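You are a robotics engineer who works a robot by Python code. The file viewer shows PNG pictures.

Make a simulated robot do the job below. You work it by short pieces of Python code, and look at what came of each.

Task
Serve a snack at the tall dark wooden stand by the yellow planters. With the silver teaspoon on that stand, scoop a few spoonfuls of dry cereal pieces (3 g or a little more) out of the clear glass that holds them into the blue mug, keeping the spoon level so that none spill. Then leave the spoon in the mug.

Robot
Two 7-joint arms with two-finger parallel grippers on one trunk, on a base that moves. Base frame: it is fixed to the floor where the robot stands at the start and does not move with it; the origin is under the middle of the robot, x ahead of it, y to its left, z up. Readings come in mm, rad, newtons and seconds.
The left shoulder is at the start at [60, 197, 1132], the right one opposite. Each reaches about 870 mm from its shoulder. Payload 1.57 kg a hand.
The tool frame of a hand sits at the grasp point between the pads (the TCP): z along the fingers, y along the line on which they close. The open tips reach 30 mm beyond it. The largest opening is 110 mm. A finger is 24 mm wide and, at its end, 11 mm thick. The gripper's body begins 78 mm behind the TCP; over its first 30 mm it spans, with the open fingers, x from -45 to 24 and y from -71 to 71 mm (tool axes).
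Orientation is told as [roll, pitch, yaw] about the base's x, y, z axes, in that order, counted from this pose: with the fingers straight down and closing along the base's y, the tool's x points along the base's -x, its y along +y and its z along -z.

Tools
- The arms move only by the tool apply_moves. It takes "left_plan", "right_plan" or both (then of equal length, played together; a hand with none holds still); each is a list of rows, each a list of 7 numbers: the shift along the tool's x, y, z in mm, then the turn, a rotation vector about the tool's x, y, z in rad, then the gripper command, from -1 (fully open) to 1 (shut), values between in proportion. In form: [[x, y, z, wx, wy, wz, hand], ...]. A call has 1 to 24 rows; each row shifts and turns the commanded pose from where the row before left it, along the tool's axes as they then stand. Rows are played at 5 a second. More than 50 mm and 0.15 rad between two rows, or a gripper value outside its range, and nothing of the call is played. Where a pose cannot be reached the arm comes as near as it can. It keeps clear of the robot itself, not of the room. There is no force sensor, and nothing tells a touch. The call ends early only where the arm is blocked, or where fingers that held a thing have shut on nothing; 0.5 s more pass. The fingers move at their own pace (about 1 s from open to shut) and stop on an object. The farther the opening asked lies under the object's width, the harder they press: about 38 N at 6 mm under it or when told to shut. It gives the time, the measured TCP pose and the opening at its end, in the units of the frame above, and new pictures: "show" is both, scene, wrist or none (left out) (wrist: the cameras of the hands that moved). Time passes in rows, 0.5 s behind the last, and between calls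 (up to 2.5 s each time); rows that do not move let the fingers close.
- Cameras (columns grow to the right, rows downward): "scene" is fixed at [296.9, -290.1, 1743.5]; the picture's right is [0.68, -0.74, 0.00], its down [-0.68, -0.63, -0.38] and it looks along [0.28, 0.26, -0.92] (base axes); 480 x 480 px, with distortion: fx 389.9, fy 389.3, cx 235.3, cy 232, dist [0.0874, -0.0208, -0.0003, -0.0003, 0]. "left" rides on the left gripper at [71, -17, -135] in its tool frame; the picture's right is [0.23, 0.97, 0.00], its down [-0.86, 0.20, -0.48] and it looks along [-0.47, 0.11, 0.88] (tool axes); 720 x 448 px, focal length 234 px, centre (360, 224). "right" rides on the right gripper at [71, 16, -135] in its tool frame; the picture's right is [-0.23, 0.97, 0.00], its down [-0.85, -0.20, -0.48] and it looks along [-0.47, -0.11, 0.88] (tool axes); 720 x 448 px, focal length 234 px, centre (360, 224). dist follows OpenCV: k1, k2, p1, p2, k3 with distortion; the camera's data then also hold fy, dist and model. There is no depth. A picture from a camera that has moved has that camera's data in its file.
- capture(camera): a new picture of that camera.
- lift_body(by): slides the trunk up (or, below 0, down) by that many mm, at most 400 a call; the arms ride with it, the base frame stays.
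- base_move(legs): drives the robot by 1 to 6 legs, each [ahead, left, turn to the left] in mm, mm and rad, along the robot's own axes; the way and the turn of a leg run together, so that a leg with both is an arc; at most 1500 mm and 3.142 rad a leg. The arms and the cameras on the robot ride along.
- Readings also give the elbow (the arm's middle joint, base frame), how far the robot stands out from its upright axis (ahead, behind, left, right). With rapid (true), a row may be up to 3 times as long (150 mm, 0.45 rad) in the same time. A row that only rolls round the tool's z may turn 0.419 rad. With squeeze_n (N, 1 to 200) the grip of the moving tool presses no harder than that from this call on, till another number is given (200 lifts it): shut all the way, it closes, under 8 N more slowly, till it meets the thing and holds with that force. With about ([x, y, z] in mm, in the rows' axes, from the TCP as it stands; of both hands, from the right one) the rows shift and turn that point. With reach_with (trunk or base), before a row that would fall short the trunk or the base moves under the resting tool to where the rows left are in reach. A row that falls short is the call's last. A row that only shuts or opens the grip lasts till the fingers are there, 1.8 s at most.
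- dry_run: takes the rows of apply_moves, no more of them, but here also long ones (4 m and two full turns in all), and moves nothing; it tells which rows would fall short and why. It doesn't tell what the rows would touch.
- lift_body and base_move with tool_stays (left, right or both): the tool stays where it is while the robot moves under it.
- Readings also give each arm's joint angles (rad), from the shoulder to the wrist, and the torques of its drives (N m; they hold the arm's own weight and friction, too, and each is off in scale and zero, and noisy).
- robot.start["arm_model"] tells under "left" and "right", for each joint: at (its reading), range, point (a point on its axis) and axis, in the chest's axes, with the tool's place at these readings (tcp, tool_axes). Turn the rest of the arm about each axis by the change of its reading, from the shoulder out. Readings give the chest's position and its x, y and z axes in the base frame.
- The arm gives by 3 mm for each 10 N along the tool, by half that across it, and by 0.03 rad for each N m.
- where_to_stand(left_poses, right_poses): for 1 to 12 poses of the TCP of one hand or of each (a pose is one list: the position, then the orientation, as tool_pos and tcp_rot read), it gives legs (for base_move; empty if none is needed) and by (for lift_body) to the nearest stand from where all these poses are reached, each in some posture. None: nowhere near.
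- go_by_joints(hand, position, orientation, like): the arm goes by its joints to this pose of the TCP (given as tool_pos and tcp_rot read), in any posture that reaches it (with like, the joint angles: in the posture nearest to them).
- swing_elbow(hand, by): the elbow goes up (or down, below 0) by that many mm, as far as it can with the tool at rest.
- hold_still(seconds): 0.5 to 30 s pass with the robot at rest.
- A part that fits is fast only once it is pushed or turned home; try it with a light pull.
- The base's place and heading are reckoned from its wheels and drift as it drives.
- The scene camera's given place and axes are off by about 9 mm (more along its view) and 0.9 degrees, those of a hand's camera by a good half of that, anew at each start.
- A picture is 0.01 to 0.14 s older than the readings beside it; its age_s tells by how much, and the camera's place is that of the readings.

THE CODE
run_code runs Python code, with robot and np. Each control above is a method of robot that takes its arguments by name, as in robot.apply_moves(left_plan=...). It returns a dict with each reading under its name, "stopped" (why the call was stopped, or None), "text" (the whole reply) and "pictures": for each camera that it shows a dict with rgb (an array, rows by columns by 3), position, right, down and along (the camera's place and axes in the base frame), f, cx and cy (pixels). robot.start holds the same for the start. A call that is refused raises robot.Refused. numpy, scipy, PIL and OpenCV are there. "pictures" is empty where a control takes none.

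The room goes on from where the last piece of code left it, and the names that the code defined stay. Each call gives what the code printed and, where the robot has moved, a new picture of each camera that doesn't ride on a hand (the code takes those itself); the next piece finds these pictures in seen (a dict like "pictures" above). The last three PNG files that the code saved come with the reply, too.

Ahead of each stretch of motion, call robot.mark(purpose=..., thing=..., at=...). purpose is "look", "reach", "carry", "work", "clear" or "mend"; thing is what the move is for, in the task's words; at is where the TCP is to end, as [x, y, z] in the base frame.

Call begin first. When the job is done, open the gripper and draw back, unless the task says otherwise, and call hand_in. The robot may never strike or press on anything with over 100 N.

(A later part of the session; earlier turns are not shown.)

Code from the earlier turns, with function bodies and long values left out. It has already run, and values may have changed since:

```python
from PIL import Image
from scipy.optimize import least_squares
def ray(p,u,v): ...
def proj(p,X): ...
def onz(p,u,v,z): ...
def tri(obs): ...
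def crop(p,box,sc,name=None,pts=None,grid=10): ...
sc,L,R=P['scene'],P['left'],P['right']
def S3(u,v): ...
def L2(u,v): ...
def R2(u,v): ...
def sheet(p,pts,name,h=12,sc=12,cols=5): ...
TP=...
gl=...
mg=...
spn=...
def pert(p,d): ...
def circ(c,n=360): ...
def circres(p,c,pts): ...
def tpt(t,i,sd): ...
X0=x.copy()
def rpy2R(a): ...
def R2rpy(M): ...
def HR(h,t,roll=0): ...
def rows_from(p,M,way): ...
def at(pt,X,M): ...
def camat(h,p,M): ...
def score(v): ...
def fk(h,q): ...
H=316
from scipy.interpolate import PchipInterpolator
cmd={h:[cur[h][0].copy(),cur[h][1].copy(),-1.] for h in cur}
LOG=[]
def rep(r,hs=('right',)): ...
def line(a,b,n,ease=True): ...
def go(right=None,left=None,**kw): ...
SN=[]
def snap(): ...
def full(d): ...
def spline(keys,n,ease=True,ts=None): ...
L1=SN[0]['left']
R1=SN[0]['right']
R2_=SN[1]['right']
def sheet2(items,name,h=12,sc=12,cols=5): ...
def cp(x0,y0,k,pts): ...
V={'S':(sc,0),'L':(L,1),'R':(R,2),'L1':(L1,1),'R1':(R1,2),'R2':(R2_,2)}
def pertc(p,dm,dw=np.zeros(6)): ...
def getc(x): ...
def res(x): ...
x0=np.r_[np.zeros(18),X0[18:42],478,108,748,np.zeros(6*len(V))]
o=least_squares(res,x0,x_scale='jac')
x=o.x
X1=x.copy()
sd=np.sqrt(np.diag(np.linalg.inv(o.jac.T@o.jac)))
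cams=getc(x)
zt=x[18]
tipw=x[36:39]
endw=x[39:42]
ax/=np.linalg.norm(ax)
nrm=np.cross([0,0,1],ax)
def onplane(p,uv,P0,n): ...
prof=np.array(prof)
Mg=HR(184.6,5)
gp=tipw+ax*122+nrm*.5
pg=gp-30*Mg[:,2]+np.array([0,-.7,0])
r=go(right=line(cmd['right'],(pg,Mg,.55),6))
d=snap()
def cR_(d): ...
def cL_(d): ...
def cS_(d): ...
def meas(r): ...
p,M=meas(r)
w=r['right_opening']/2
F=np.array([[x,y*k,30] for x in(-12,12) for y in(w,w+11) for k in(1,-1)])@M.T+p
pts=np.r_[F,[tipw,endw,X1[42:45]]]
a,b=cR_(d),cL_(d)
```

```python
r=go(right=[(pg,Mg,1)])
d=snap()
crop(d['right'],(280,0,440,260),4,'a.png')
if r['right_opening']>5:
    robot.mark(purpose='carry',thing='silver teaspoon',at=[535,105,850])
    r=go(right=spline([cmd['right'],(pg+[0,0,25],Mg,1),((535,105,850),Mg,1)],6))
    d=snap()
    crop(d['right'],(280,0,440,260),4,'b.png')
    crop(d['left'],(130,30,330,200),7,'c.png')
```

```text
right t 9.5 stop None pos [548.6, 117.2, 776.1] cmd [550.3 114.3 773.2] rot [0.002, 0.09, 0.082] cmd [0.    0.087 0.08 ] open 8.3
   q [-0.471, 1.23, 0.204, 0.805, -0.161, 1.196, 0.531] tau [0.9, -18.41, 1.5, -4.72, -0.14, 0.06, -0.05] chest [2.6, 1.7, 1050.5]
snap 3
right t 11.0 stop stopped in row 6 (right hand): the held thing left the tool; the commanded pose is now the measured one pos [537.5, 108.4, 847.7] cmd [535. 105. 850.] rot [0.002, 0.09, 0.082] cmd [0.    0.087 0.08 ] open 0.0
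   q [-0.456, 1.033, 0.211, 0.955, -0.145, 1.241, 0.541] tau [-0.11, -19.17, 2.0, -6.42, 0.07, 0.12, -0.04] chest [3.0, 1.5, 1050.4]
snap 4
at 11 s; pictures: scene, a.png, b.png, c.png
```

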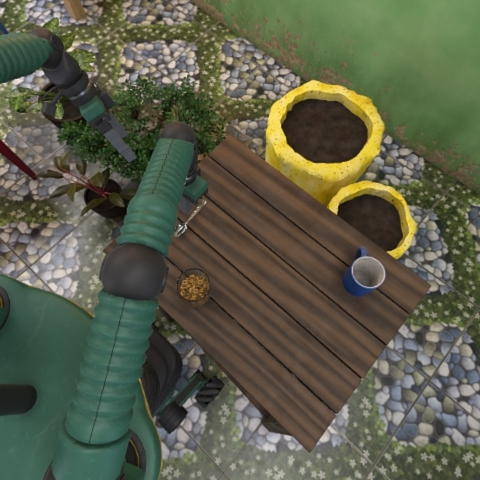

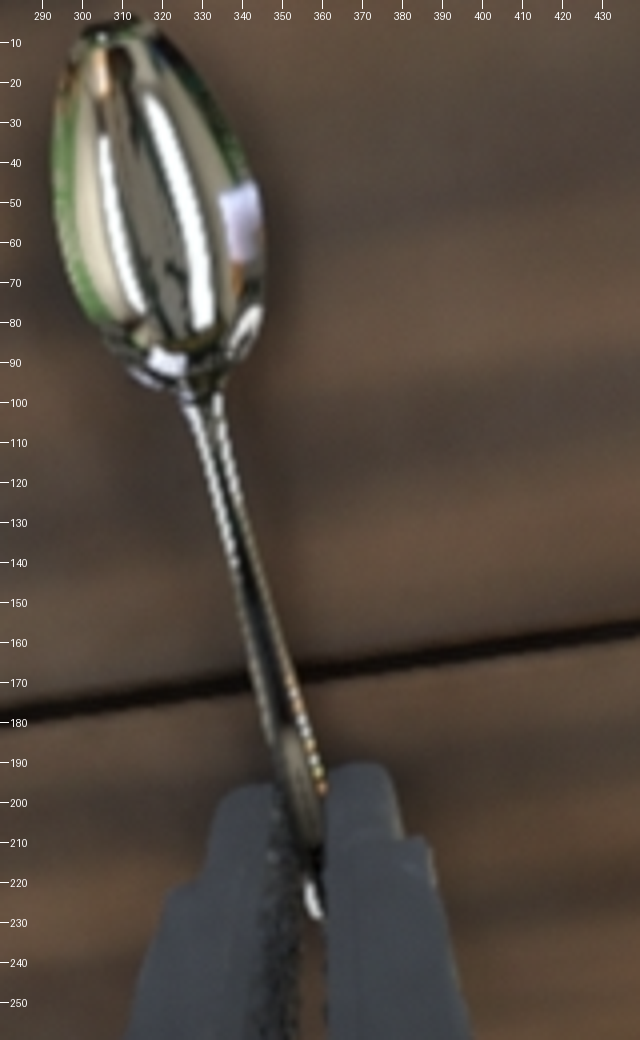

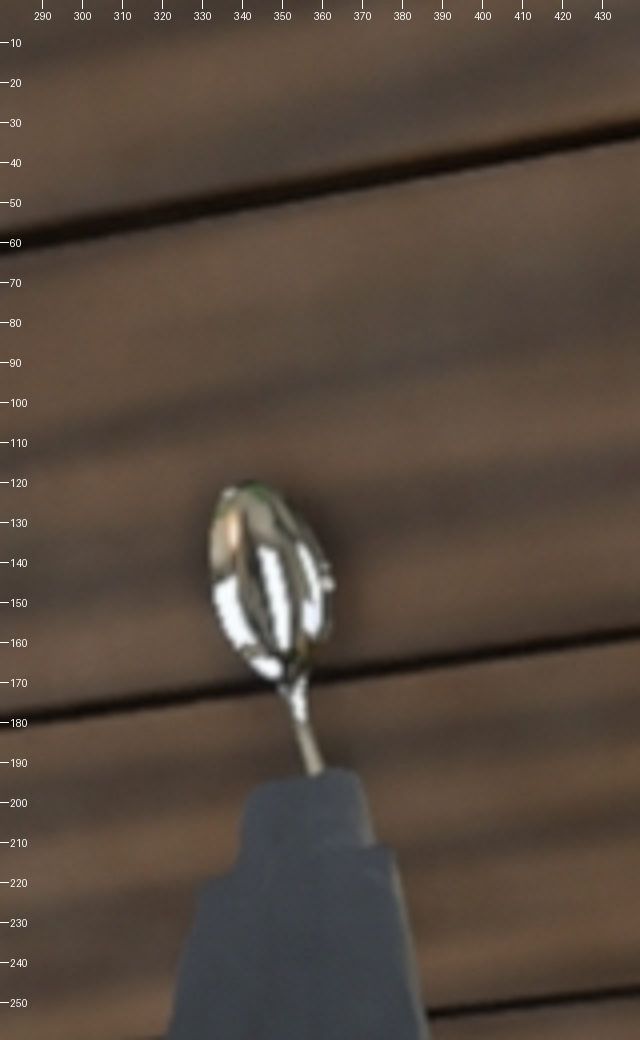

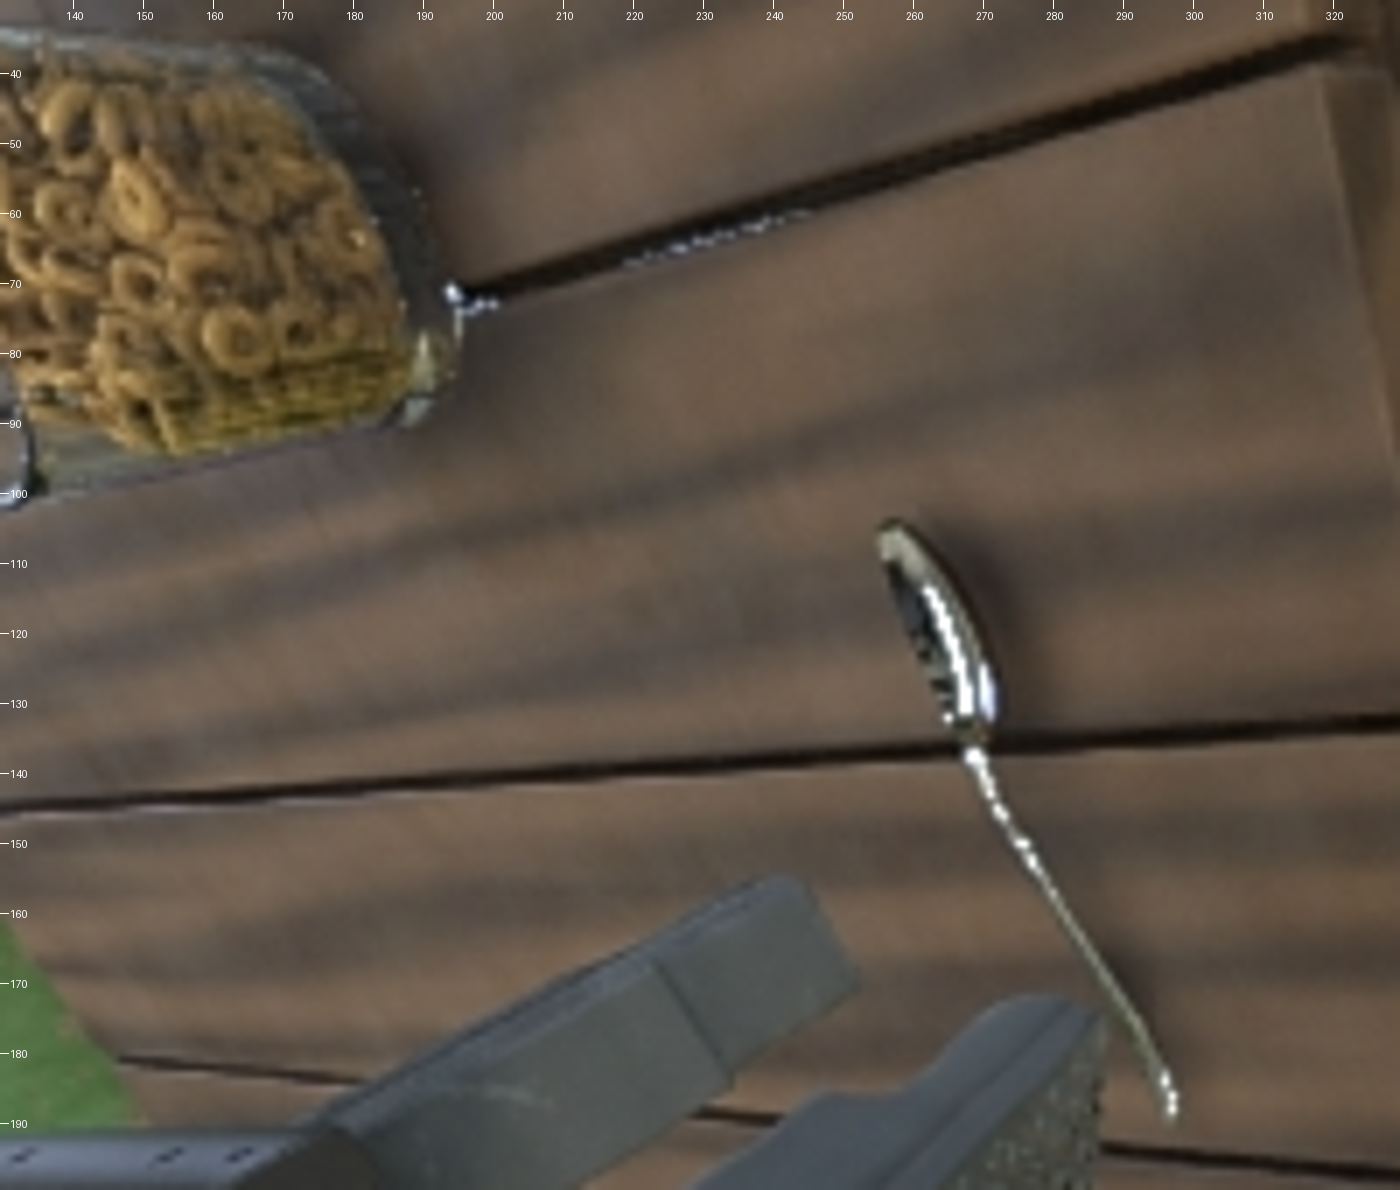

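```python
print(LOG[-1]['text'])
d=snap()
crop(d['right'],(290,100,420,260),6,'a.png')
crop(d['left'],(240,95,320,200),12,'b.png')
crop(d['scene'],(165,185,225,250),16,'c.png')
print(d['right']['position'],SN[4]['right']['position'],d['left']['position'])
```

```text
t: 11.0
left_tool_pos: [539.3, 327.9, 907.7]
left_tcp_rot: [-0.423, -0.251, -0.315]
left_opening: 110.0
left_joint angles: [0.595, 0.738, 0.168, 1.398, 0.386, 1.176, -1.011]
left_joint torques: [0.76, -16.47, 2.81, -5.6, 0.62, 0.29, -0.09]
left_elbow: [259.0, 325.5, 1259.8]
right_tool_pos: [537.5, 108.4, 847.7]
right_tcp_rot: [0.002, 0.09, 0.082]
right_opening: 0.0
right_joint angles: [-0.456, 1.033, 0.211, 0.955, -0.145, 1.241, 0.541]
right_joint torques: [-0.11, -19.17, 2.0, -6.42, 0.07, 0.12, -0.04]
right_elbow: [312.0, -64.2, 1182.5]
right joints allow a turn about the tool's z of: [0.349, -3.84]
trunk travel left (down, up): [-547.0, 443.0]
robot x, y, heading: [-1.4, -1.4, -0.002]
stands out: [612.0, 290.0, 502.0, 285.0]
chest position: [3.0, 1.5, 1050.4]
chest axes: [[1.0, 0.0, -0.0026], [0.0, 1.0, -0.0019], [0.0026, 0.0019, 1.0]]
stopped in row 6 (right hand): the held thing left the tool; the commanded pose is now the measured one
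snap 5
[475.2 120.8 986.9] [475.2 120.8 986.9] [ 455.7  397.6 1015.5]
at 11 s; pictures: a.png, b.png, c.png
```

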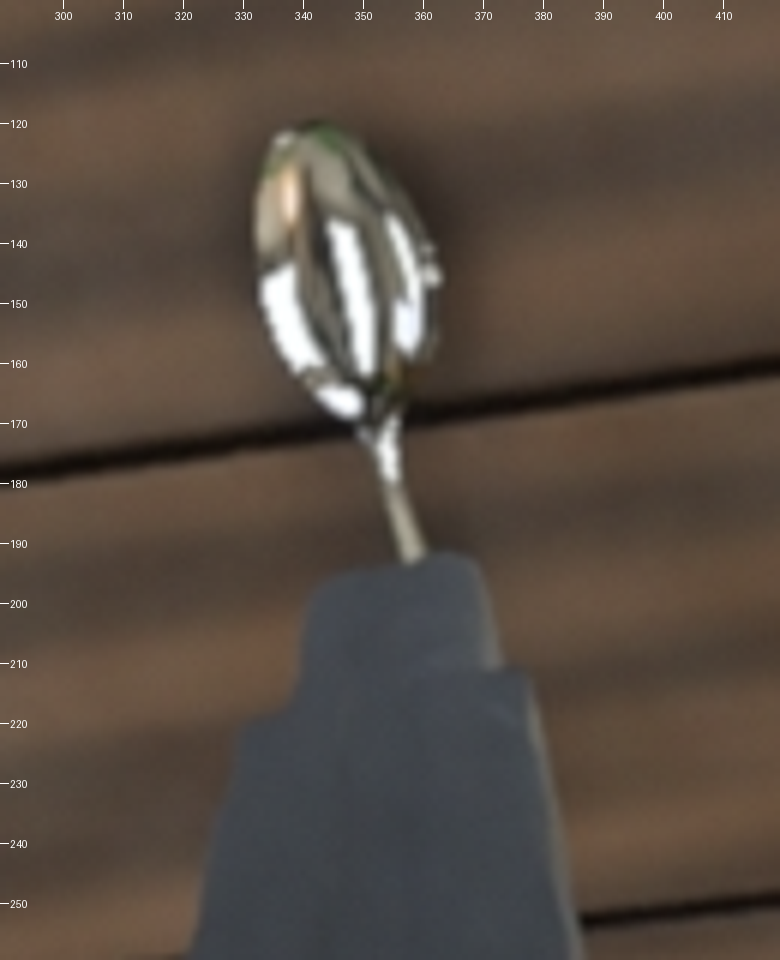

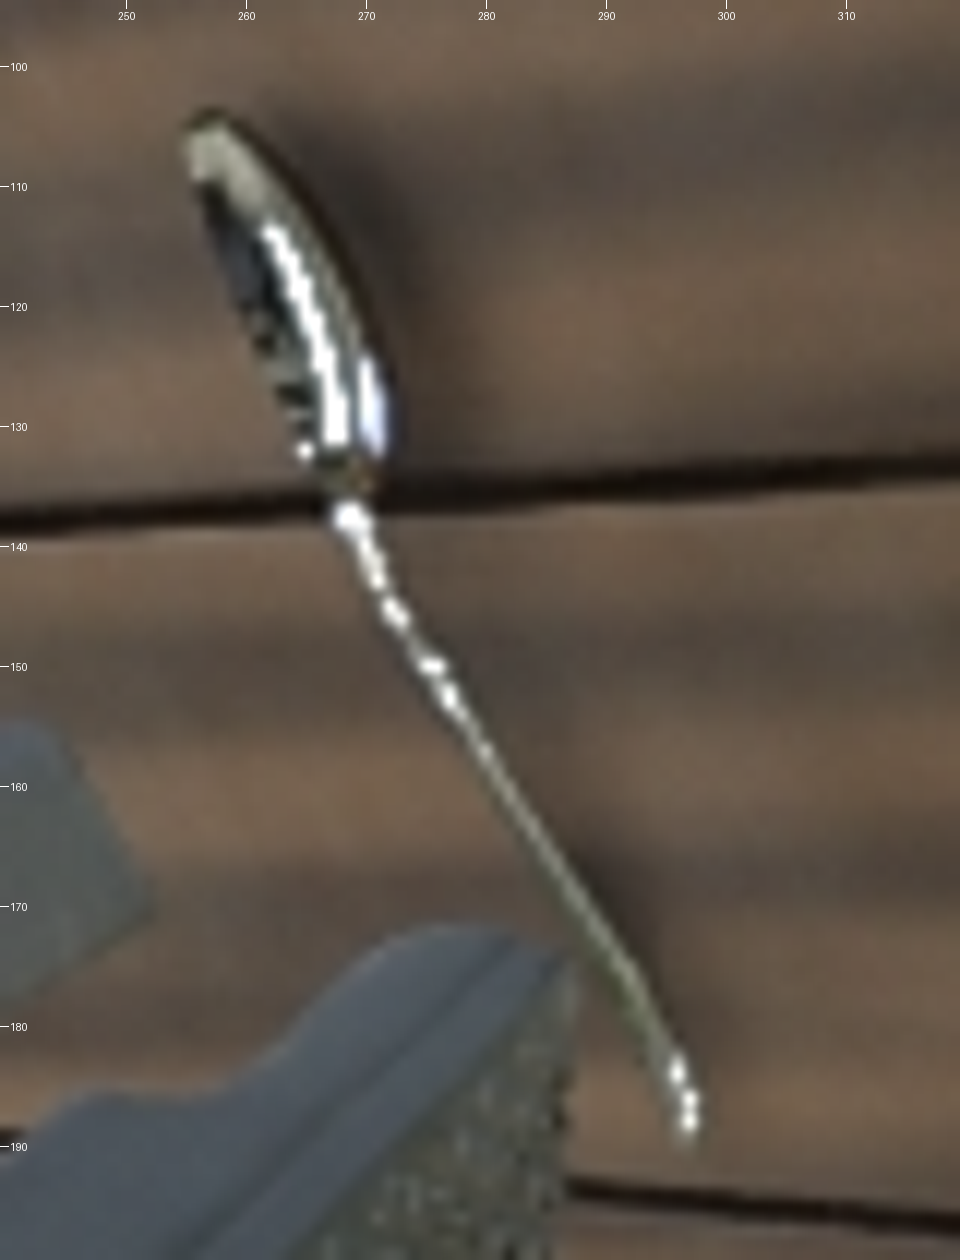

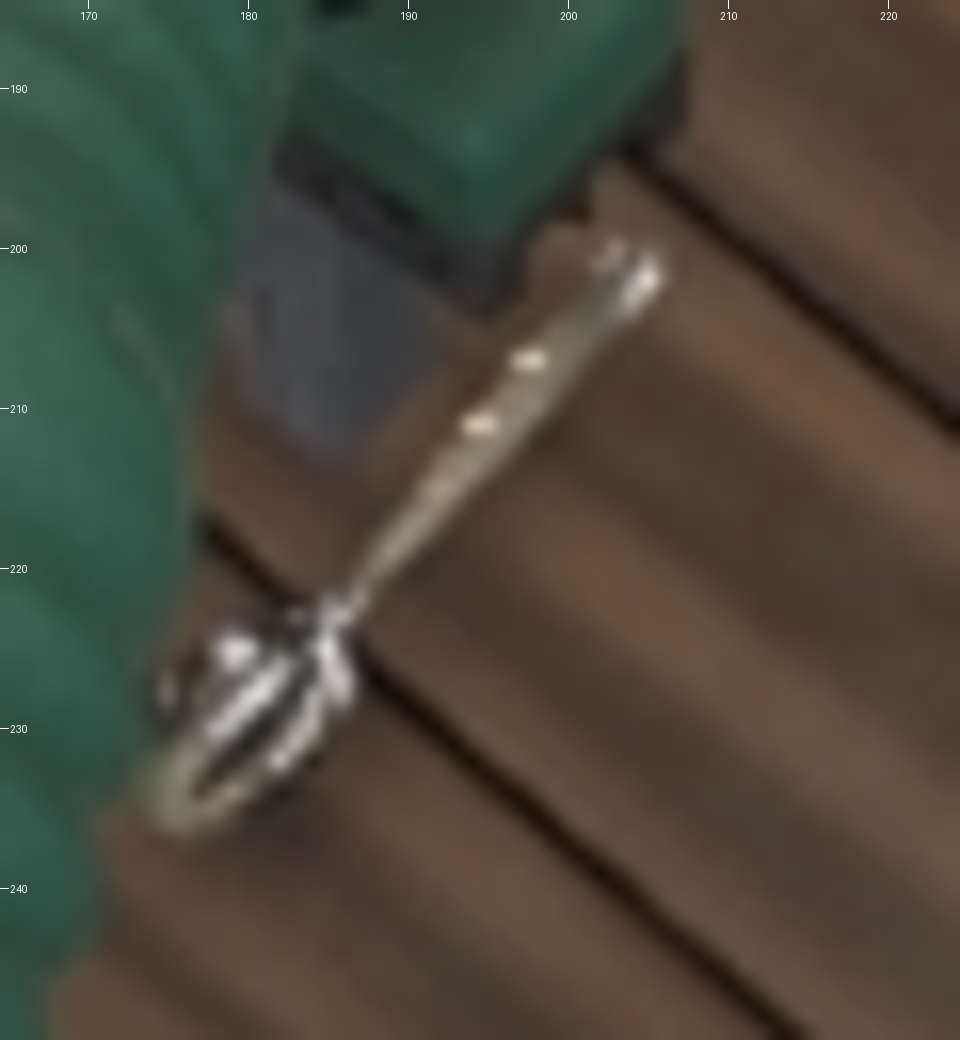

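```python
a,b,c=cR_(d),cL_(d),cS_(d)
t2=tri([(a,*cp(290,100,6,[(305,121)])[0]),(b,*cp(240,95,12,[(200,108)])[0])]);n2=tri([(a,*cp(290,100,6,[(380,428)])[0]),(b,*cp(240,95,12,[(347,503)])[0])])
e2=tri([(c,*cp(165,185,16,[(648,243)])[0]),(b,*cp(240,95,12,[(690,1145)])[0])])
print(t2,n2,e2,onz(b,*cp(240,95,12,[(690,1145)])[0],746))
t2=t2[0];e2=e2[0]
ax2=(e2-t2)*[1,1,0];ax2/=np.linalg.norm(ax2);nr2=np.cross([0,0,1],ax2);print('heading',np.degrees(np.arctan2(ax2[1],ax2[0]))+180)
print([(round((X-t2)@ax2),round(X[2]-zt,1)) for X in[onplane(b,uv,t2,nr2) for uv in cp(240,95,12,[(200,108),(347,503),(367,555),(395,612),(433,667),(485,752),(535,835),(585,912),(630,980),(652,1025),(672,1070),(690,1140)])]])
```

```text
(array([468.5,  96.9, 753. ]), [0.2, 0.2]) (array([514.2, 101.3, 756.3]), [0.5, 0.5]) (array([606.4, 114.4, 748.2]), [0.0, 0.0]) [607.69  112.042 746.   ]
heading 187.23237870827765
[(0, np.float64(10.8)), (45, np.float64(15.2)), (52, np.float64(15.7)), (59, np.float64(15.4)), (67, np.float64(13.3)), (79, np.float64(11.2)), (91, np.float64(9.1)), (103, np.float64(6.5)), (115, np.float64(3.9)), (122, np.float64(3.5)), (128, np.float64(3.5)), (138, np.float64(5.7))]
at 11 s; pictures: none, as the robot has not moved
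```

```python
r=LOG[-1]
cmd['right']=[*meas(r),1.]
Mg=HR(187,5)
gp=t2+ax2*98;gp[2]=zt+3.5
pg=gp-30*Mg[:,2]+np.array([0,3,0]);print(pg)
print(robot.dry_run(right_plan=rows_from(*cmd['right'][:2],[(pg+[0,0,30],Mg,.4),(pg,Mg,.4)]))['text'])
robot.mark(purpose='mend',thing='silver teaspoon',at=pg.round().tolist())
w=line(cmd['right'],(pg+[0,0,30],Mg,.45),5)
r=go(right=w)
d=snap()
crop(d['right'],(280,30,440,270),5,'a.png',proj(cR_(d),[t2,n2[0],e2]))
crop(d['left'],(240,95,320,200),12,'b.png',proj(cL_(d),[t2,n2[0],e2]))
```

```text
[568.315 112.556 775.547]
every row is in reach
right t 12.8 stop None pos [569.2, 114.9, 805.0] cmd [568.3 112.6 805.5] rot [-0.004, 0.085, 0.119] cmd [0.    0.087 0.122] open 29.8
   q [-0.476, 1.271, 0.201, 0.618, -0.164, 1.34, 0.468] tau [-0.03, -20.5, 1.64, -6.6, 0.01, 0.0, 0.01] chest [3.4, 2.4, 1050.9]
snap 6
at 13 s; pictures: scene, a.png, b.png
```

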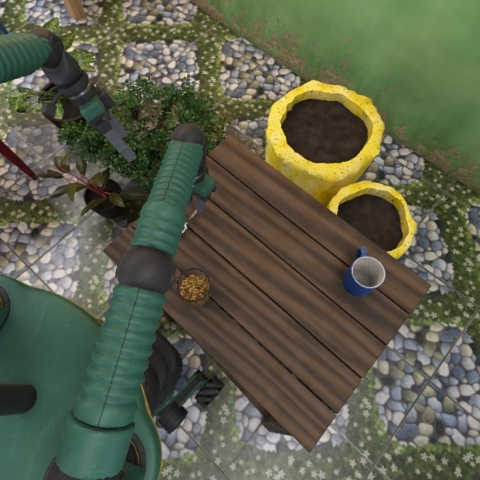

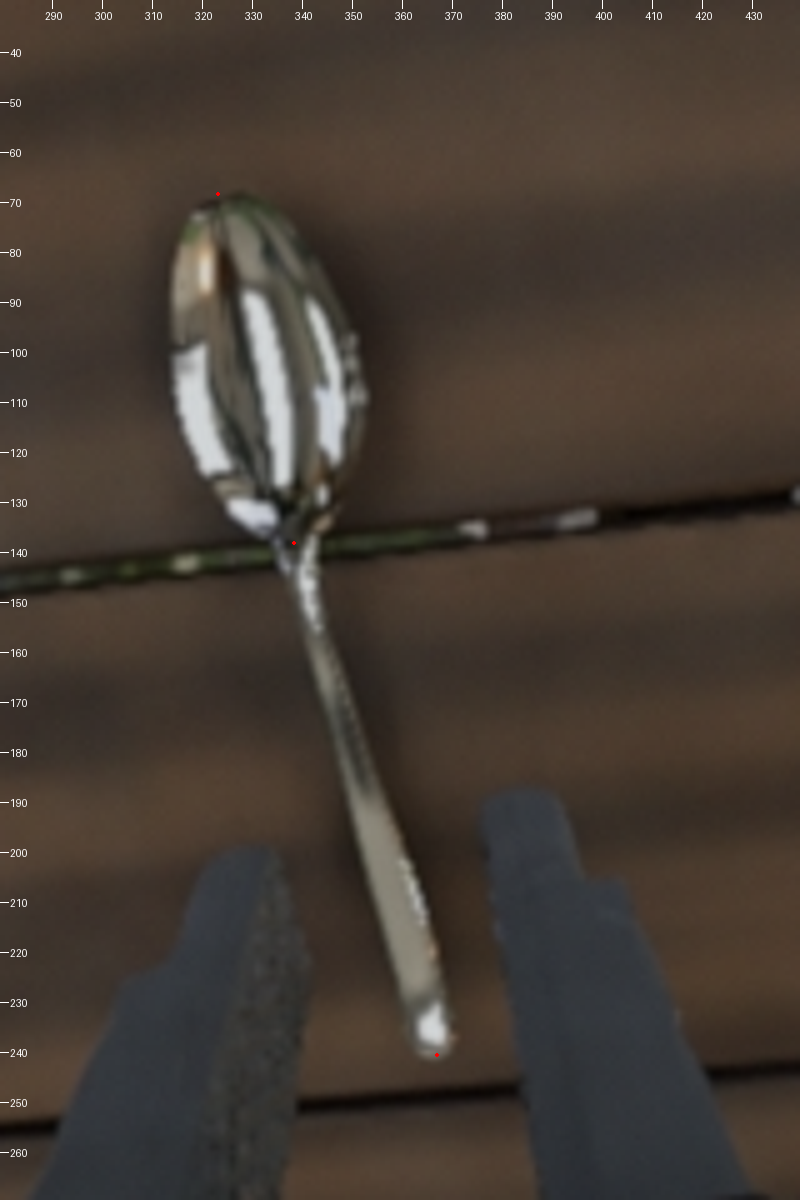

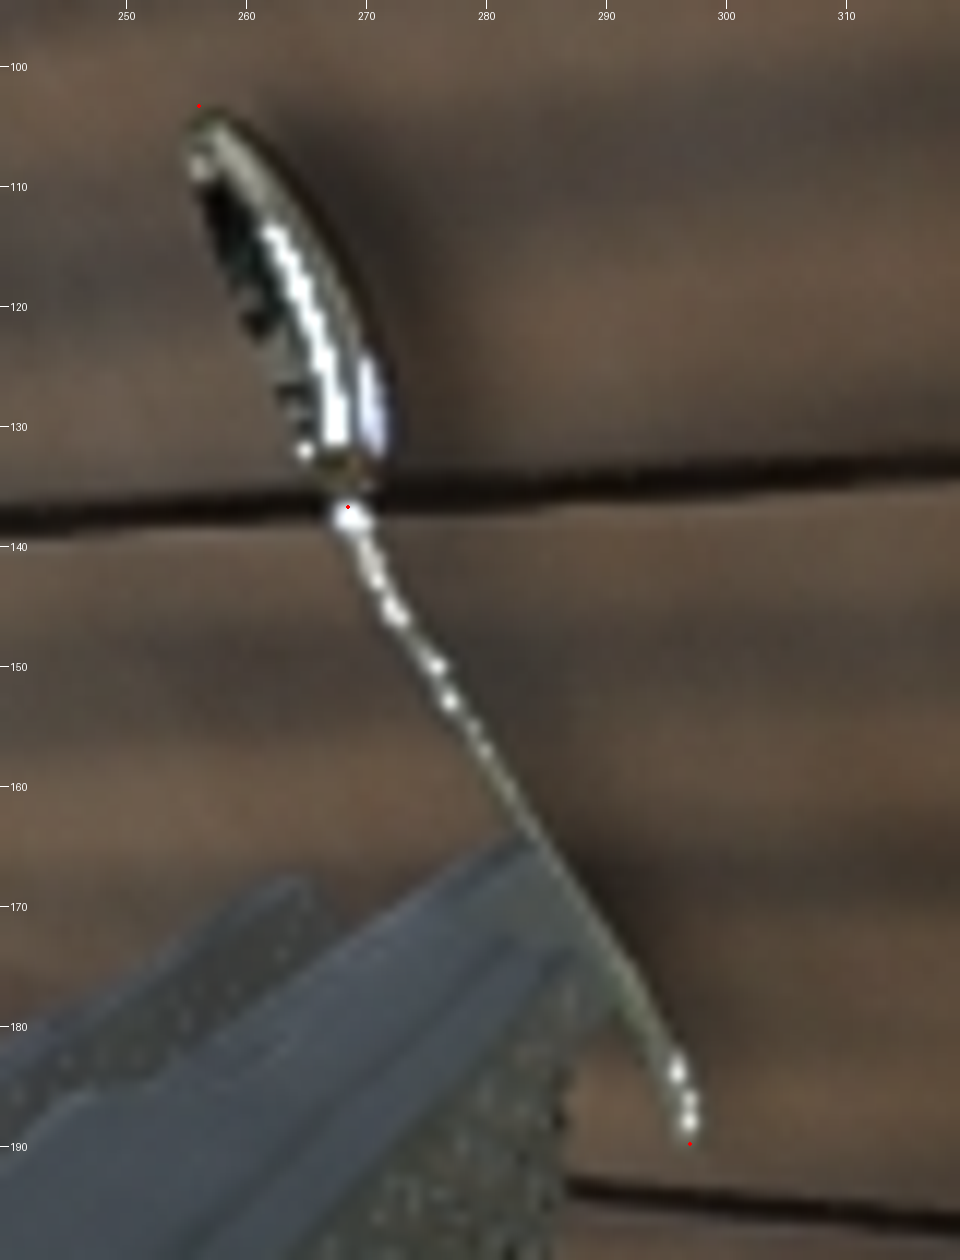

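```python
def CB(c):return np.stack([c['right'],c['down'],c['along']],1)
c2=cR_(SN[2]);Fc=CB(c2).T@(np.array([534.5,112.3,745])-c2['position'])
c=cR_(d);Fw=c['position']+CB(c)@Fc
print(Fw,(Fw-t2)@ax2,(Fw-t2)@nr2)
tgt=t2+ax2*87+nr2*1.0;tgt[2]=744.7
pg=cmd['right'][0]+tgt-Fw;print(pg)
r=go(right=line(cmd['right'],(pg,Mg,.62),4)+[(pg,Mg,1)])
d=snap();c=cR_(d);print(c['position']+CB(c)@Fc)
crop(d['right'],(280,20,440,270),5,'a.png')
crop(d['left'],(240,95,320,200),12,'b.png')
```

```text
[552.98  109.967 772.932] 85.45304393410787 2.3277727340658068
[570.017 111.434 777.315]
right t 14.7 stop None pos [571.4, 112.5, 777.1] cmd [570.  111.4 777.3] rot [-0.004, 0.085, 0.119] cmd [0.    0.087 0.122] open 6.4
   q [-0.475, 1.332, 0.195, 0.588, -0.164, 1.307, 0.457] tau [-0.07, -19.98, 1.8, -6.07, 0.07, 0.09, -0.02] chest [3.3, 2.4, 1050.9]
snap 7
[556.363 107.024 744.9  ]
at 15 s; pictures: scene, a.png, b.png
```

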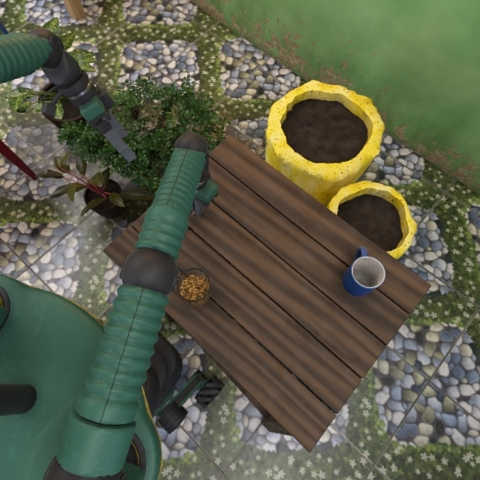

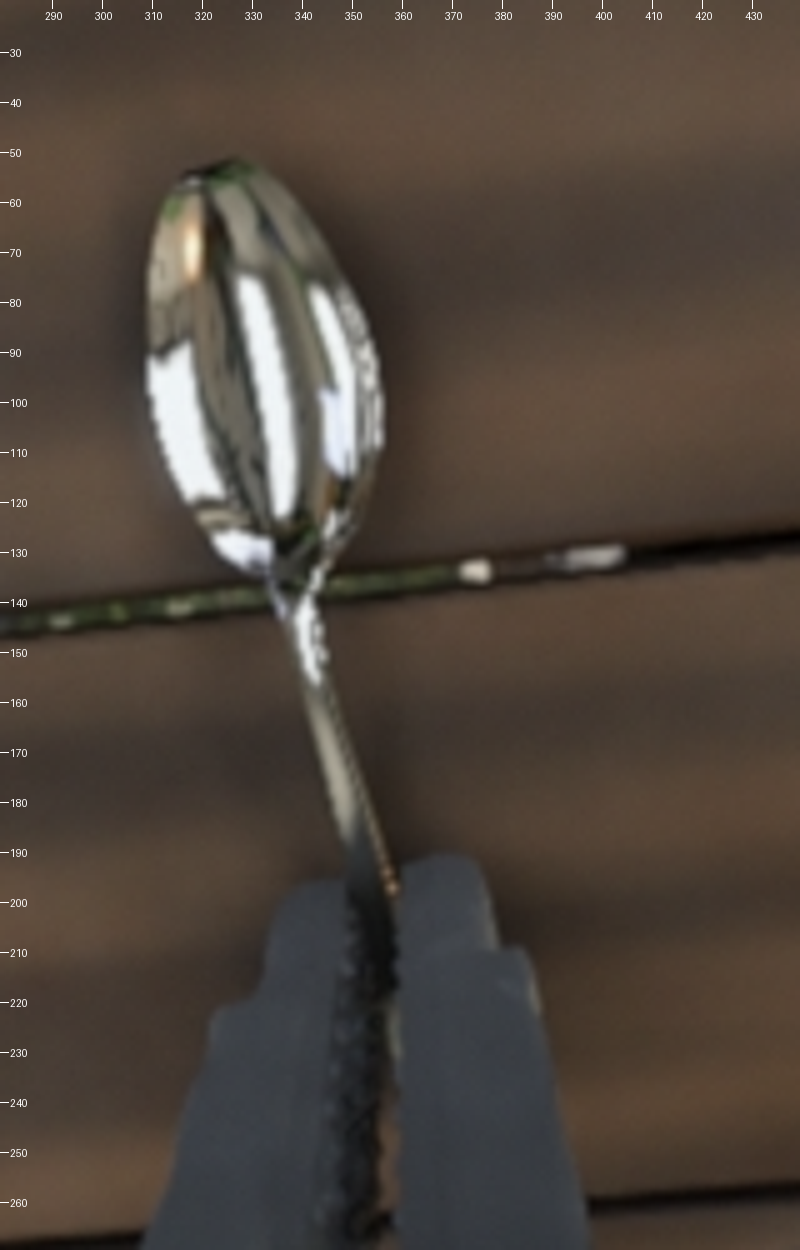

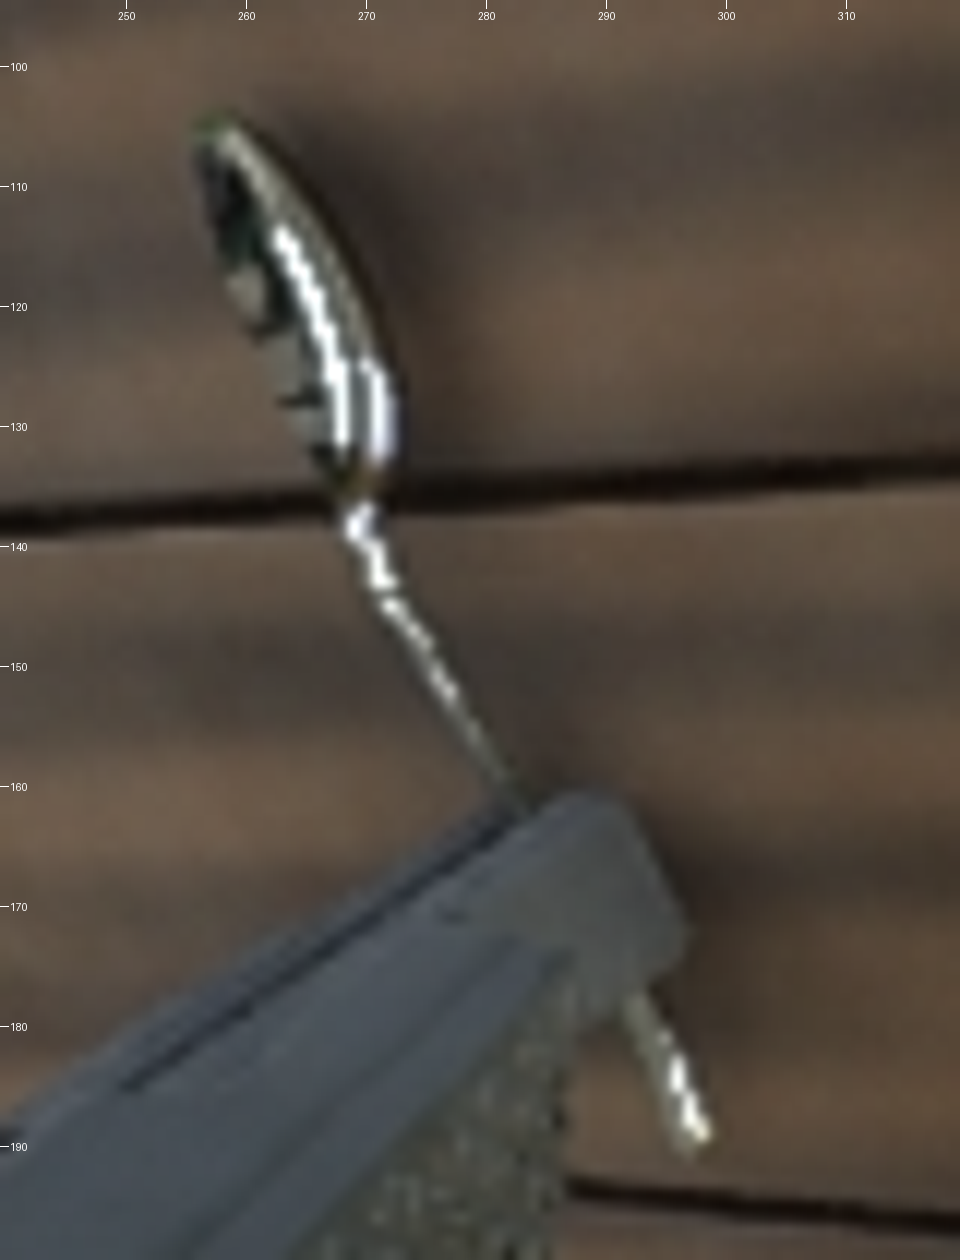

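```python
robot.mark(purpose='carry',thing='silver teaspoon',at=(pg+[-2,-1,22]).round().tolist())
r=go(right=line(cmd['right'],(pg+[-2,-1,22],Mg,1),4))
d=snap();c=cR_(d);print(c['position']+CB(c)@Fc)
def side(ims,name):
    W=Image.new('RGB',(sum(i.width for i in ims),max(i.height for i in ims)));x=0
    for i in ims:W.paste(i,(x,0));x+=i.width
    W.save(name)
side([crop(SN[-2]['right'],(280,20,420,250),5),crop(d['right'],(280,20,420,250),5)],'a.png')
crop(d['left'],(225,95,320,200),12,'b.png')
```

```text
right t 15.9 stop None pos [568.1, 112.5, 798.7] cmd [568.  110.4 799.3] rot [-0.004, 0.085, 0.119] cmd [0.    0.087 0.122] open 6.4
   q [-0.471, 1.265, 0.197, 0.649, -0.161, 1.312, 0.464] tau [-0.32, -21.13, 1.78, -6.72, 0.06, 0.18, -0.02] chest [3.4, 2.4, 1050.9]
snap 8
[553.359 106.854 768.035]
at 16 s; pictures: scene, a.png, b.png
```

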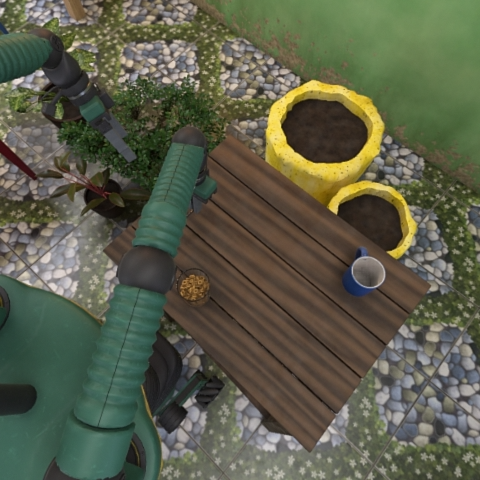

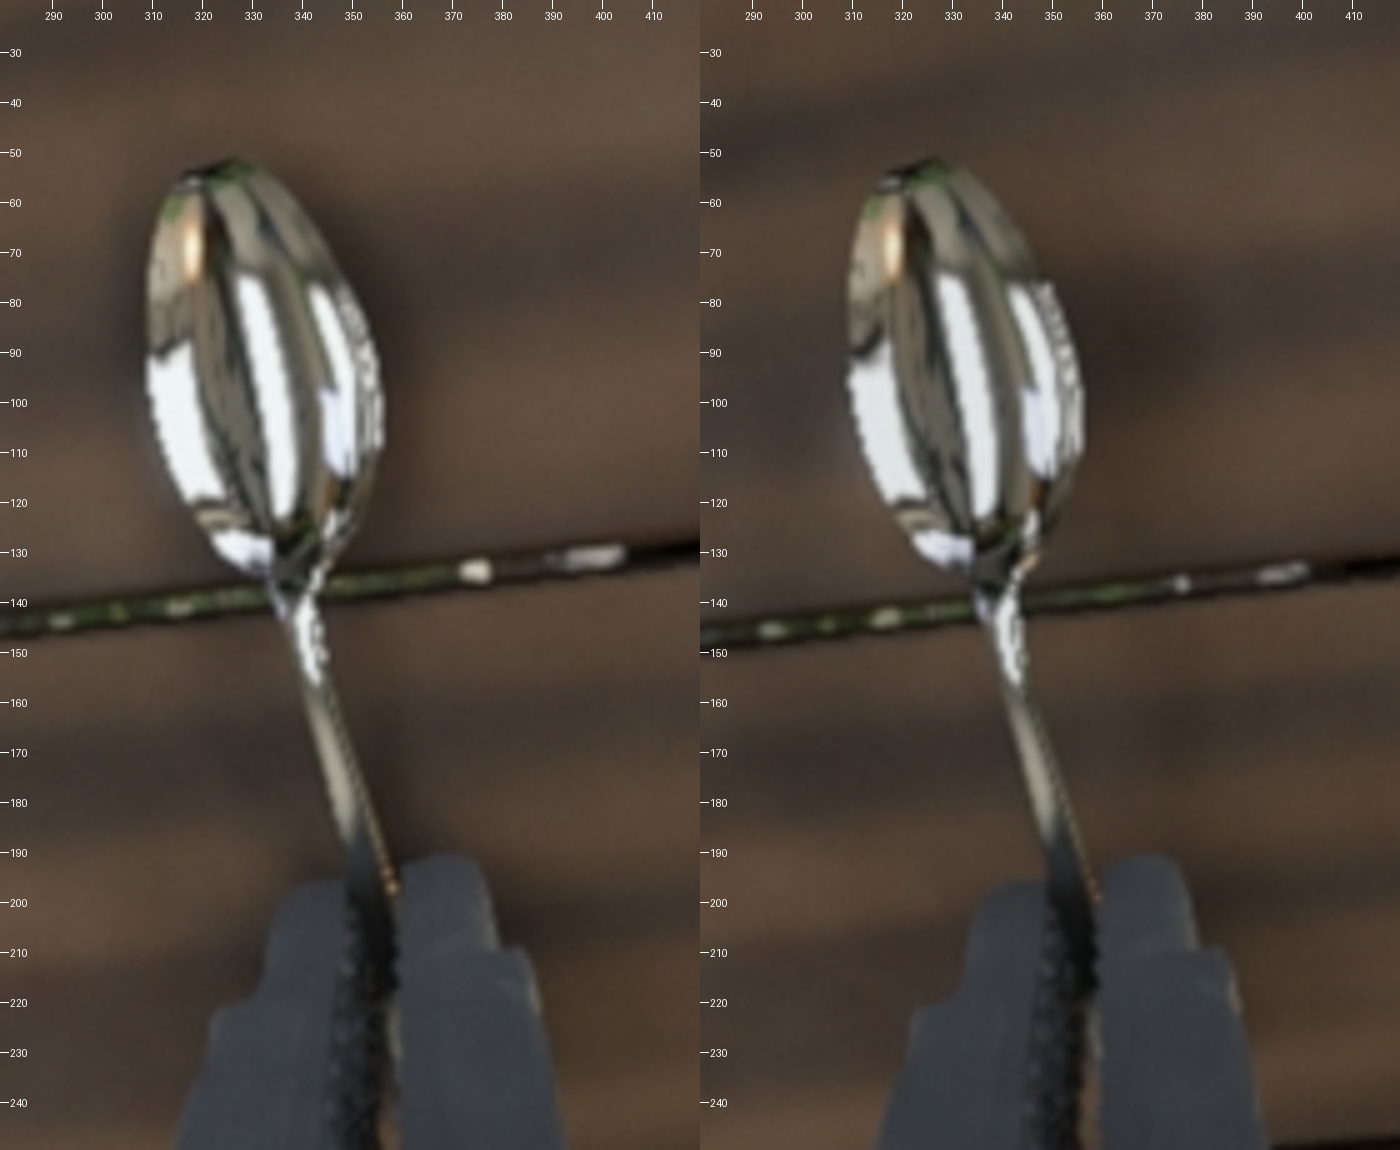

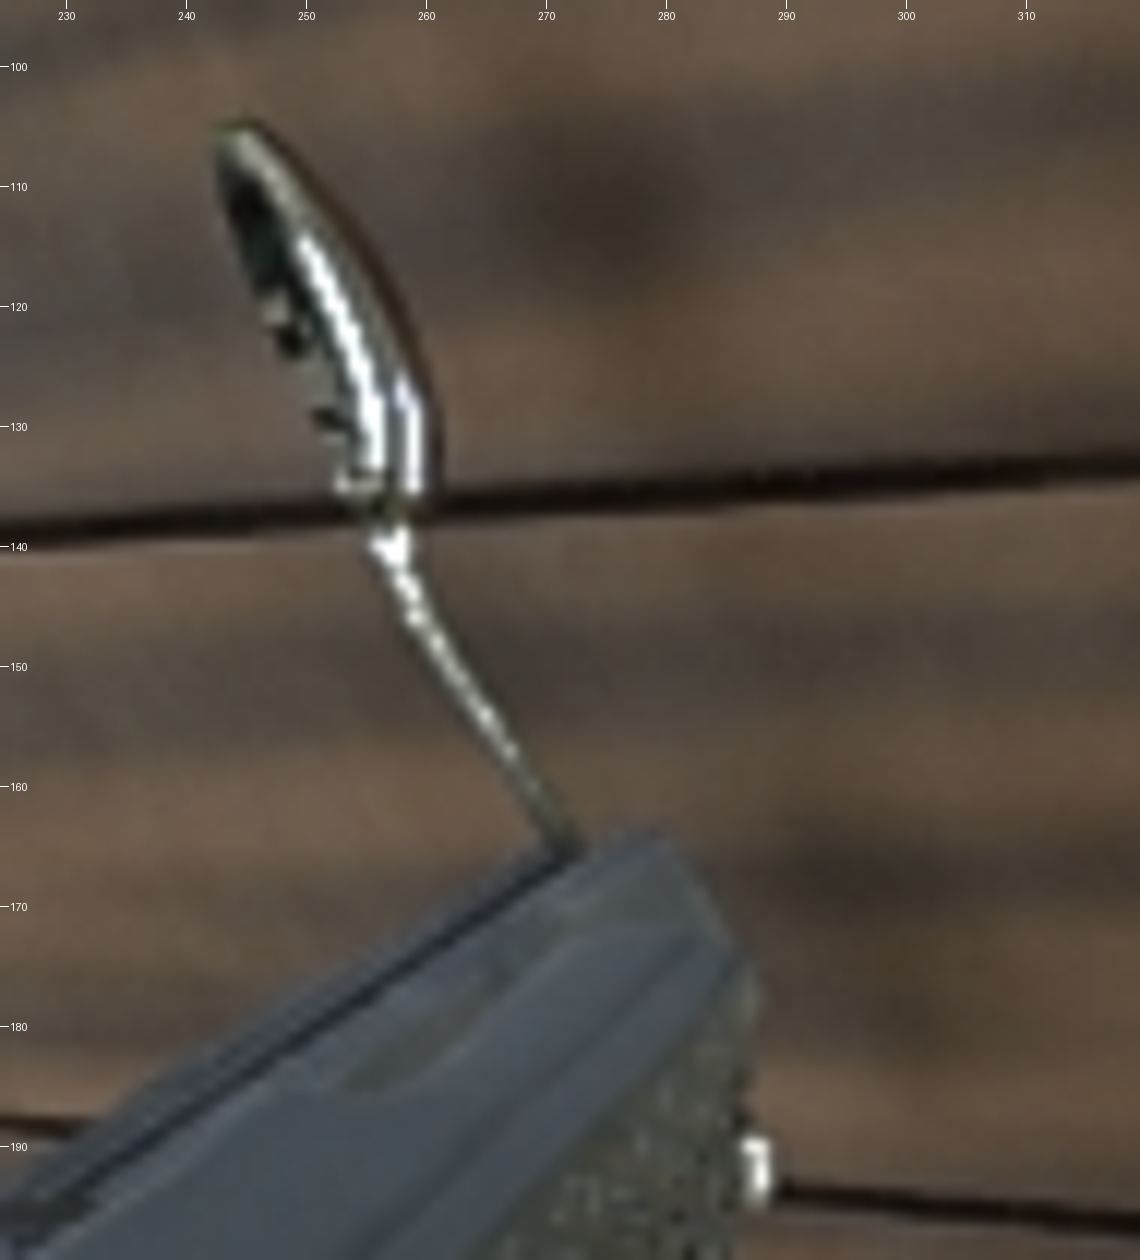

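```python
def edge3d(cA,polyA,cB,ptsB):
    polyA=np.array(polyA);t=np.linspace(0,len(polyA)-1,200);pa=PchipInterpolator(np.arange(len(polyA)),polyA)(t);out=[]
    for uv in ptsB:
        o2,d2=ray(cB,*uv);bst=None
        for q in pa:
            o1,d1=ray(cA,*q);n=np.cross(d1,d2);e=abs((o2-o1)@n)/np.linalg.norm(n)
            if bst is None or e<bst[0]:bst=(e,q)
        out.append(tri([(cA,*bst[1]),(cB,*uv)])[0])
    return np.array(out)
def loc(X,t,n):
    a=(n-t)/np.linalg.norm(n-t);b=np.cross([0,0,1],a);b/=np.linalg.norm(b);return ((X-t)@np.stack([a,b,np.cross(a,b)],1)).round(1).tolist()
# first lay
A=cR_(SN[2]);B=cL_(SN[2])
lo=cp(280,0,5,[(150,15),(100,55),(80,130),(77,230),(90,320),(130,405),(170,460),(228,490)]);ro=cp(280,0,5,[(150,15),(200,20),(260,80),(305,160),(335,250),(340,330),(325,410),(292,465),(283,490)])
far=cp(235,60,10,[(103,140),(108,200),(128,260),(150,310),(185,375),(225,435)]);near=cp(235,60,10,[(165,92),(215,140),(258,200),(285,270),(303,340),(303,400)])
t_,n_=np.array([426.1,105.8,756.]),np.array([471.4,108.,755.3])
print(loc(edge3d(A,lo,B,far),t_,n_));print(loc(edge3d(A,ro,B,near),t_,n_))
A=cR_(d);B=cL_(d)
lo=cp(280,20,5,[(212,162),(168,190),(151,240),(146,320),(148,400),(165,465),(200,530),(235,568),(268,585)]);ro=cp(280,20,5,[(212,162),(255,165),(300,205),(350,285),(378,360),(383,440),(370,505),(335,560),(320,590)])
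t_=tri([(A,*lo[0]),(B,*cp(225,95,12,[(228,118)])[0])]);n_=tri([(A,*cp(280,20,5,[(294,592)])[0]),(B,*cp(225,95,12,[(386,525)])[0])]);print(t_,n_);t_,n_=t_[0],n_[0]
far=cp(225,95,12,[(216,180),(232,235),(262,315),(285,365),(312,420),(337,487)]);near=cp(225,95,12,[(280,140),(335,200),(385,280),(420,350),(440,420),(440,480)]);wl=cp(225,95,12,[(250,145),(285,195),(320,250),(365,320),(402,380),(413,440),(412,490)])
print(loc(edge3d(A,lo,B,far),t_,n_));print(loc(edge3d(A,ro,B,near),t_,n_));print(loc(edge3d(A,ro,B,wl),t_,n_))
p,M=cmd['right'][:2];print(M.T@(t_-p),M.T@(n_-p))
tipC=CB(A).T@(t_-A['position']);neckC=CB(A).T@(n_-A['position'])
```

```text
[[5.3, -10.7, -3.3], [11.9, -12.9, -2.2], [18.9, -15.0, -3.4], [25.0, -15.4, -3.9], [33.7, -12.8, -3.2], [41.7, -7.5, -1.2]]
[[3.2, 7.1, -0.6], [9.4, 11.1, -2.0], [16.9, 13.6, -3.0], [25.1, 14.2, -2.5], [33.2, 12.4, -2.8], [40.0, 8.0, -3.0]]
(array([466.2,  98.3, 775.5]), [0.1, 0.1]) (array([511.8, 101.2, 777.8]), [1.5, 1.5])
[[5.3, -9.1, -2.5], [11.0, -11.2, -3.4], [19.8, -13.9, -5.3], [25.4, -14.6, -6.2], [31.9, -13.5, -6.1], [39.5, -9.8, -3.0]]
[[3.3, 7.2, 0.2], [10.3, 11.7, -0.4], [19.0, 14.8, -0.4], [26.7, 15.0, -1.3], [34.3, 13.6, -1.6], [40.6, 9.9, -1.6]]
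[[3.2, 6.4, 3.7], [8.7, 10.5, 5.0], [14.8, 13.2, 5.5], [22.5, 15.4, 4.9], [29.3, 15.0, 2.5], [35.5, 13.5, 3.0], [40.7, 10.5, 3.3]]
[100.071   0.365  32.661] [54.832 -2.314 26.394]
at 16 s; pictures: none, as the robot has not moved
```

```python
G=X1[28:32].copy();MUG=X1[32:36].copy()
A,B=cams['R1'],cams['R']
for ua,ub in[((585,286),(546,287)),((474,298),(476,300)),((466,557),(402,505)),((340,558),(311,507)),((287,292),(343,360))]:
    X,e=tri([(A,*cp(270,85,7,[ua])[0]),(B,*cp(465,110,9,[ub])[0])]);print((X-G[:3]).round(1),e)
for uv in[(147,297),(212,195),(295,105),(470,110),(575,200),(628,270),(638,350),(620,470),(520,565),(470,604),(335,594),(250,545),(190,480)]:
    print(round(np.linalg.norm(onz(A,*cp(270,85,7,[uv])[0],G[2]-40)[:2]-G[:2]),1),end=' ')
print()
for a_,b_ in[((546,286),(627,286)),((586,243),(586,330)),((432,298),(515,298)),((268,146),(355,146)),((332,300),(362,300)),((302,440),(333,432))]:
    print(round(np.linalg.norm(onz(A,*cp(270,85,7,[a_])[0],G[2]-40)-onz(A,*cp(270,85,7,[b_])[0],G[2]-40)),1),end=' ')
print()
Rrel=HR(186,-1,-11).T@HR(187,5);tipT=np.array([99.9,2,30.2])
def sp(X,h,pitch,roll=0,g=1):
    M=HR(h,-pitch,roll)@Rrel
    return (np.array(X,float)+OFF-M@tipT,M,g)
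OFF=np.array([0,0,2.])
# spoon points in spoon frame (x fwd, y right, z down)
SP=[]
for s_,w_,dp in[(0,2,1),(3,7.5,4.5),(8,11.5,8),(15,14,11),(25,15,12.7),(35,12.5,10.5),(42,7,6),(46,3.5,3.5)]:
    for k in np.linspace(-1,1,7):SP.append((-s_,k*w_,min(dp,3.5)+(dp-min(dp,3.5))*(1-k*k)))
for s_ in np.arange(48,140,3):
    for k in(-1,1):SP.append((-s_,k*np.interp(s_,[55,81,101,120],[2.7,3.6,4.6,5.2]),np.interp(s_,[46,55,60,72,88,115,125,139],[3.5,1,.5,3,6.5,11.7,12.7,10])))
SP=np.array(SP);NB=56
FP=np.array([(x,y,z) for x in np.linspace(-12,12,9) for y in(-14.5,14.5) for z in(30,27,24,20,15,10)]+[(x,y,z) for x in(-12,12) for y in(-21,21) for z in range(-78,10,4)]+[(x,y,-78) for x in(-45,24) for y in range(-70,71,5)])
def allpts(w):
    p,M,_=w;Ms=M@Rrel.T
    return np.r_[p-OFF+M@tipT+SP@Ms.T,p-OFF+FP@M.T]
def clear(w,C,rin=37.5,rbot=31.5,hh=83,th=2.4):
    Q=allpts(w)-C[:3];rr=np.hypot(Q[:,0],Q[:,1]);a=np.array([rin+th/2,-th/2]);b=np.array([rbot+th/2,-hh]);q=np.c_[rr,Q[:,2]]
    t=np.clip((q-a)@(b-a)/((b-a)@(b-a)),0,1);dd=np.linalg.norm(q-a-t[:,None]*(b-a),axis=1)-th/2
    dd=np.where((t>0)&(rr>a[0]+t*(b[0]-a[0]))&(rr<60),-np.abs(dd)-th,dd)
    return [round(float(v),1) for v in(dd[:NB].min(),dd[NB:len(SP)].min(),dd[len(SP):].min())]
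def gk(a,z,pitch,h=None,lat=0,roll=0):
    h=H if h is None else h;u=np.array([np.cos(np.radians(h)),np.sin(np.radians(h)),0])
    return sp(G[:3]+a*u+lat*np.cross([0,0,1],u)+[0,0,z],h,pitch,roll)
for k in[(-10,12,72),(-10,-30,72),(-6,-43,71),(3,-54,65),(14,-60,59),(23,-59,54),(27,-52,48),(29,-42,39),(31,-30,28),(32,-17,19),(32,-4,11),(30,16,2)]:
    print(k,clear(gk(*k),G))
```

```text
[ -5.9  28.8 -35.3] [0.0, 0.0]
[ -7.7  13.  -29.8] [0.3, 0.3]
[ 28.9   3.4 -31.3] [0.1, 0.1]
[ 24.8 -15.2 -28.4] [0.5, 0.5]
[ -9.1 -13.3 -20.9] [4.2, 4.2]
40.2 36.0 37.6 35.7 34.1 36.0 35.1 36.0 34.8 38.0 38.3 38.9 39.9 
12.2 12.1 12.5 12.7 4.5 5.1 
(-10, 12, 72) [24.9, 57.8, 92.0]
(-10, -30, 72) [6.8, 18.1, 50.5]
(-6, -43, 71) [9.3, 13.2, 36.6]
(3, -54, 65) [14.3, 12.2, 21.4]
(14, -60, 59) [19.5, 9.2, 9.5]
(23, -59, 54) [10.9, 9.0, 4.8]
(27, -52, 48) [7.4, 8.2, 5.8]
(29, -42, 39) [6.0, 5.3, 9.0]
(31, -30, 28) [4.7, 2.4, 12.8]
(32, -17, 19) [4.5, 3.8, 15.7]
(32, -4, 11) [5.3, 6.8, 17.4]
(30, 16, 2) [16.3, 15.9, 20.7]
at 16 s; pictures: none, as the robot has not moved
```

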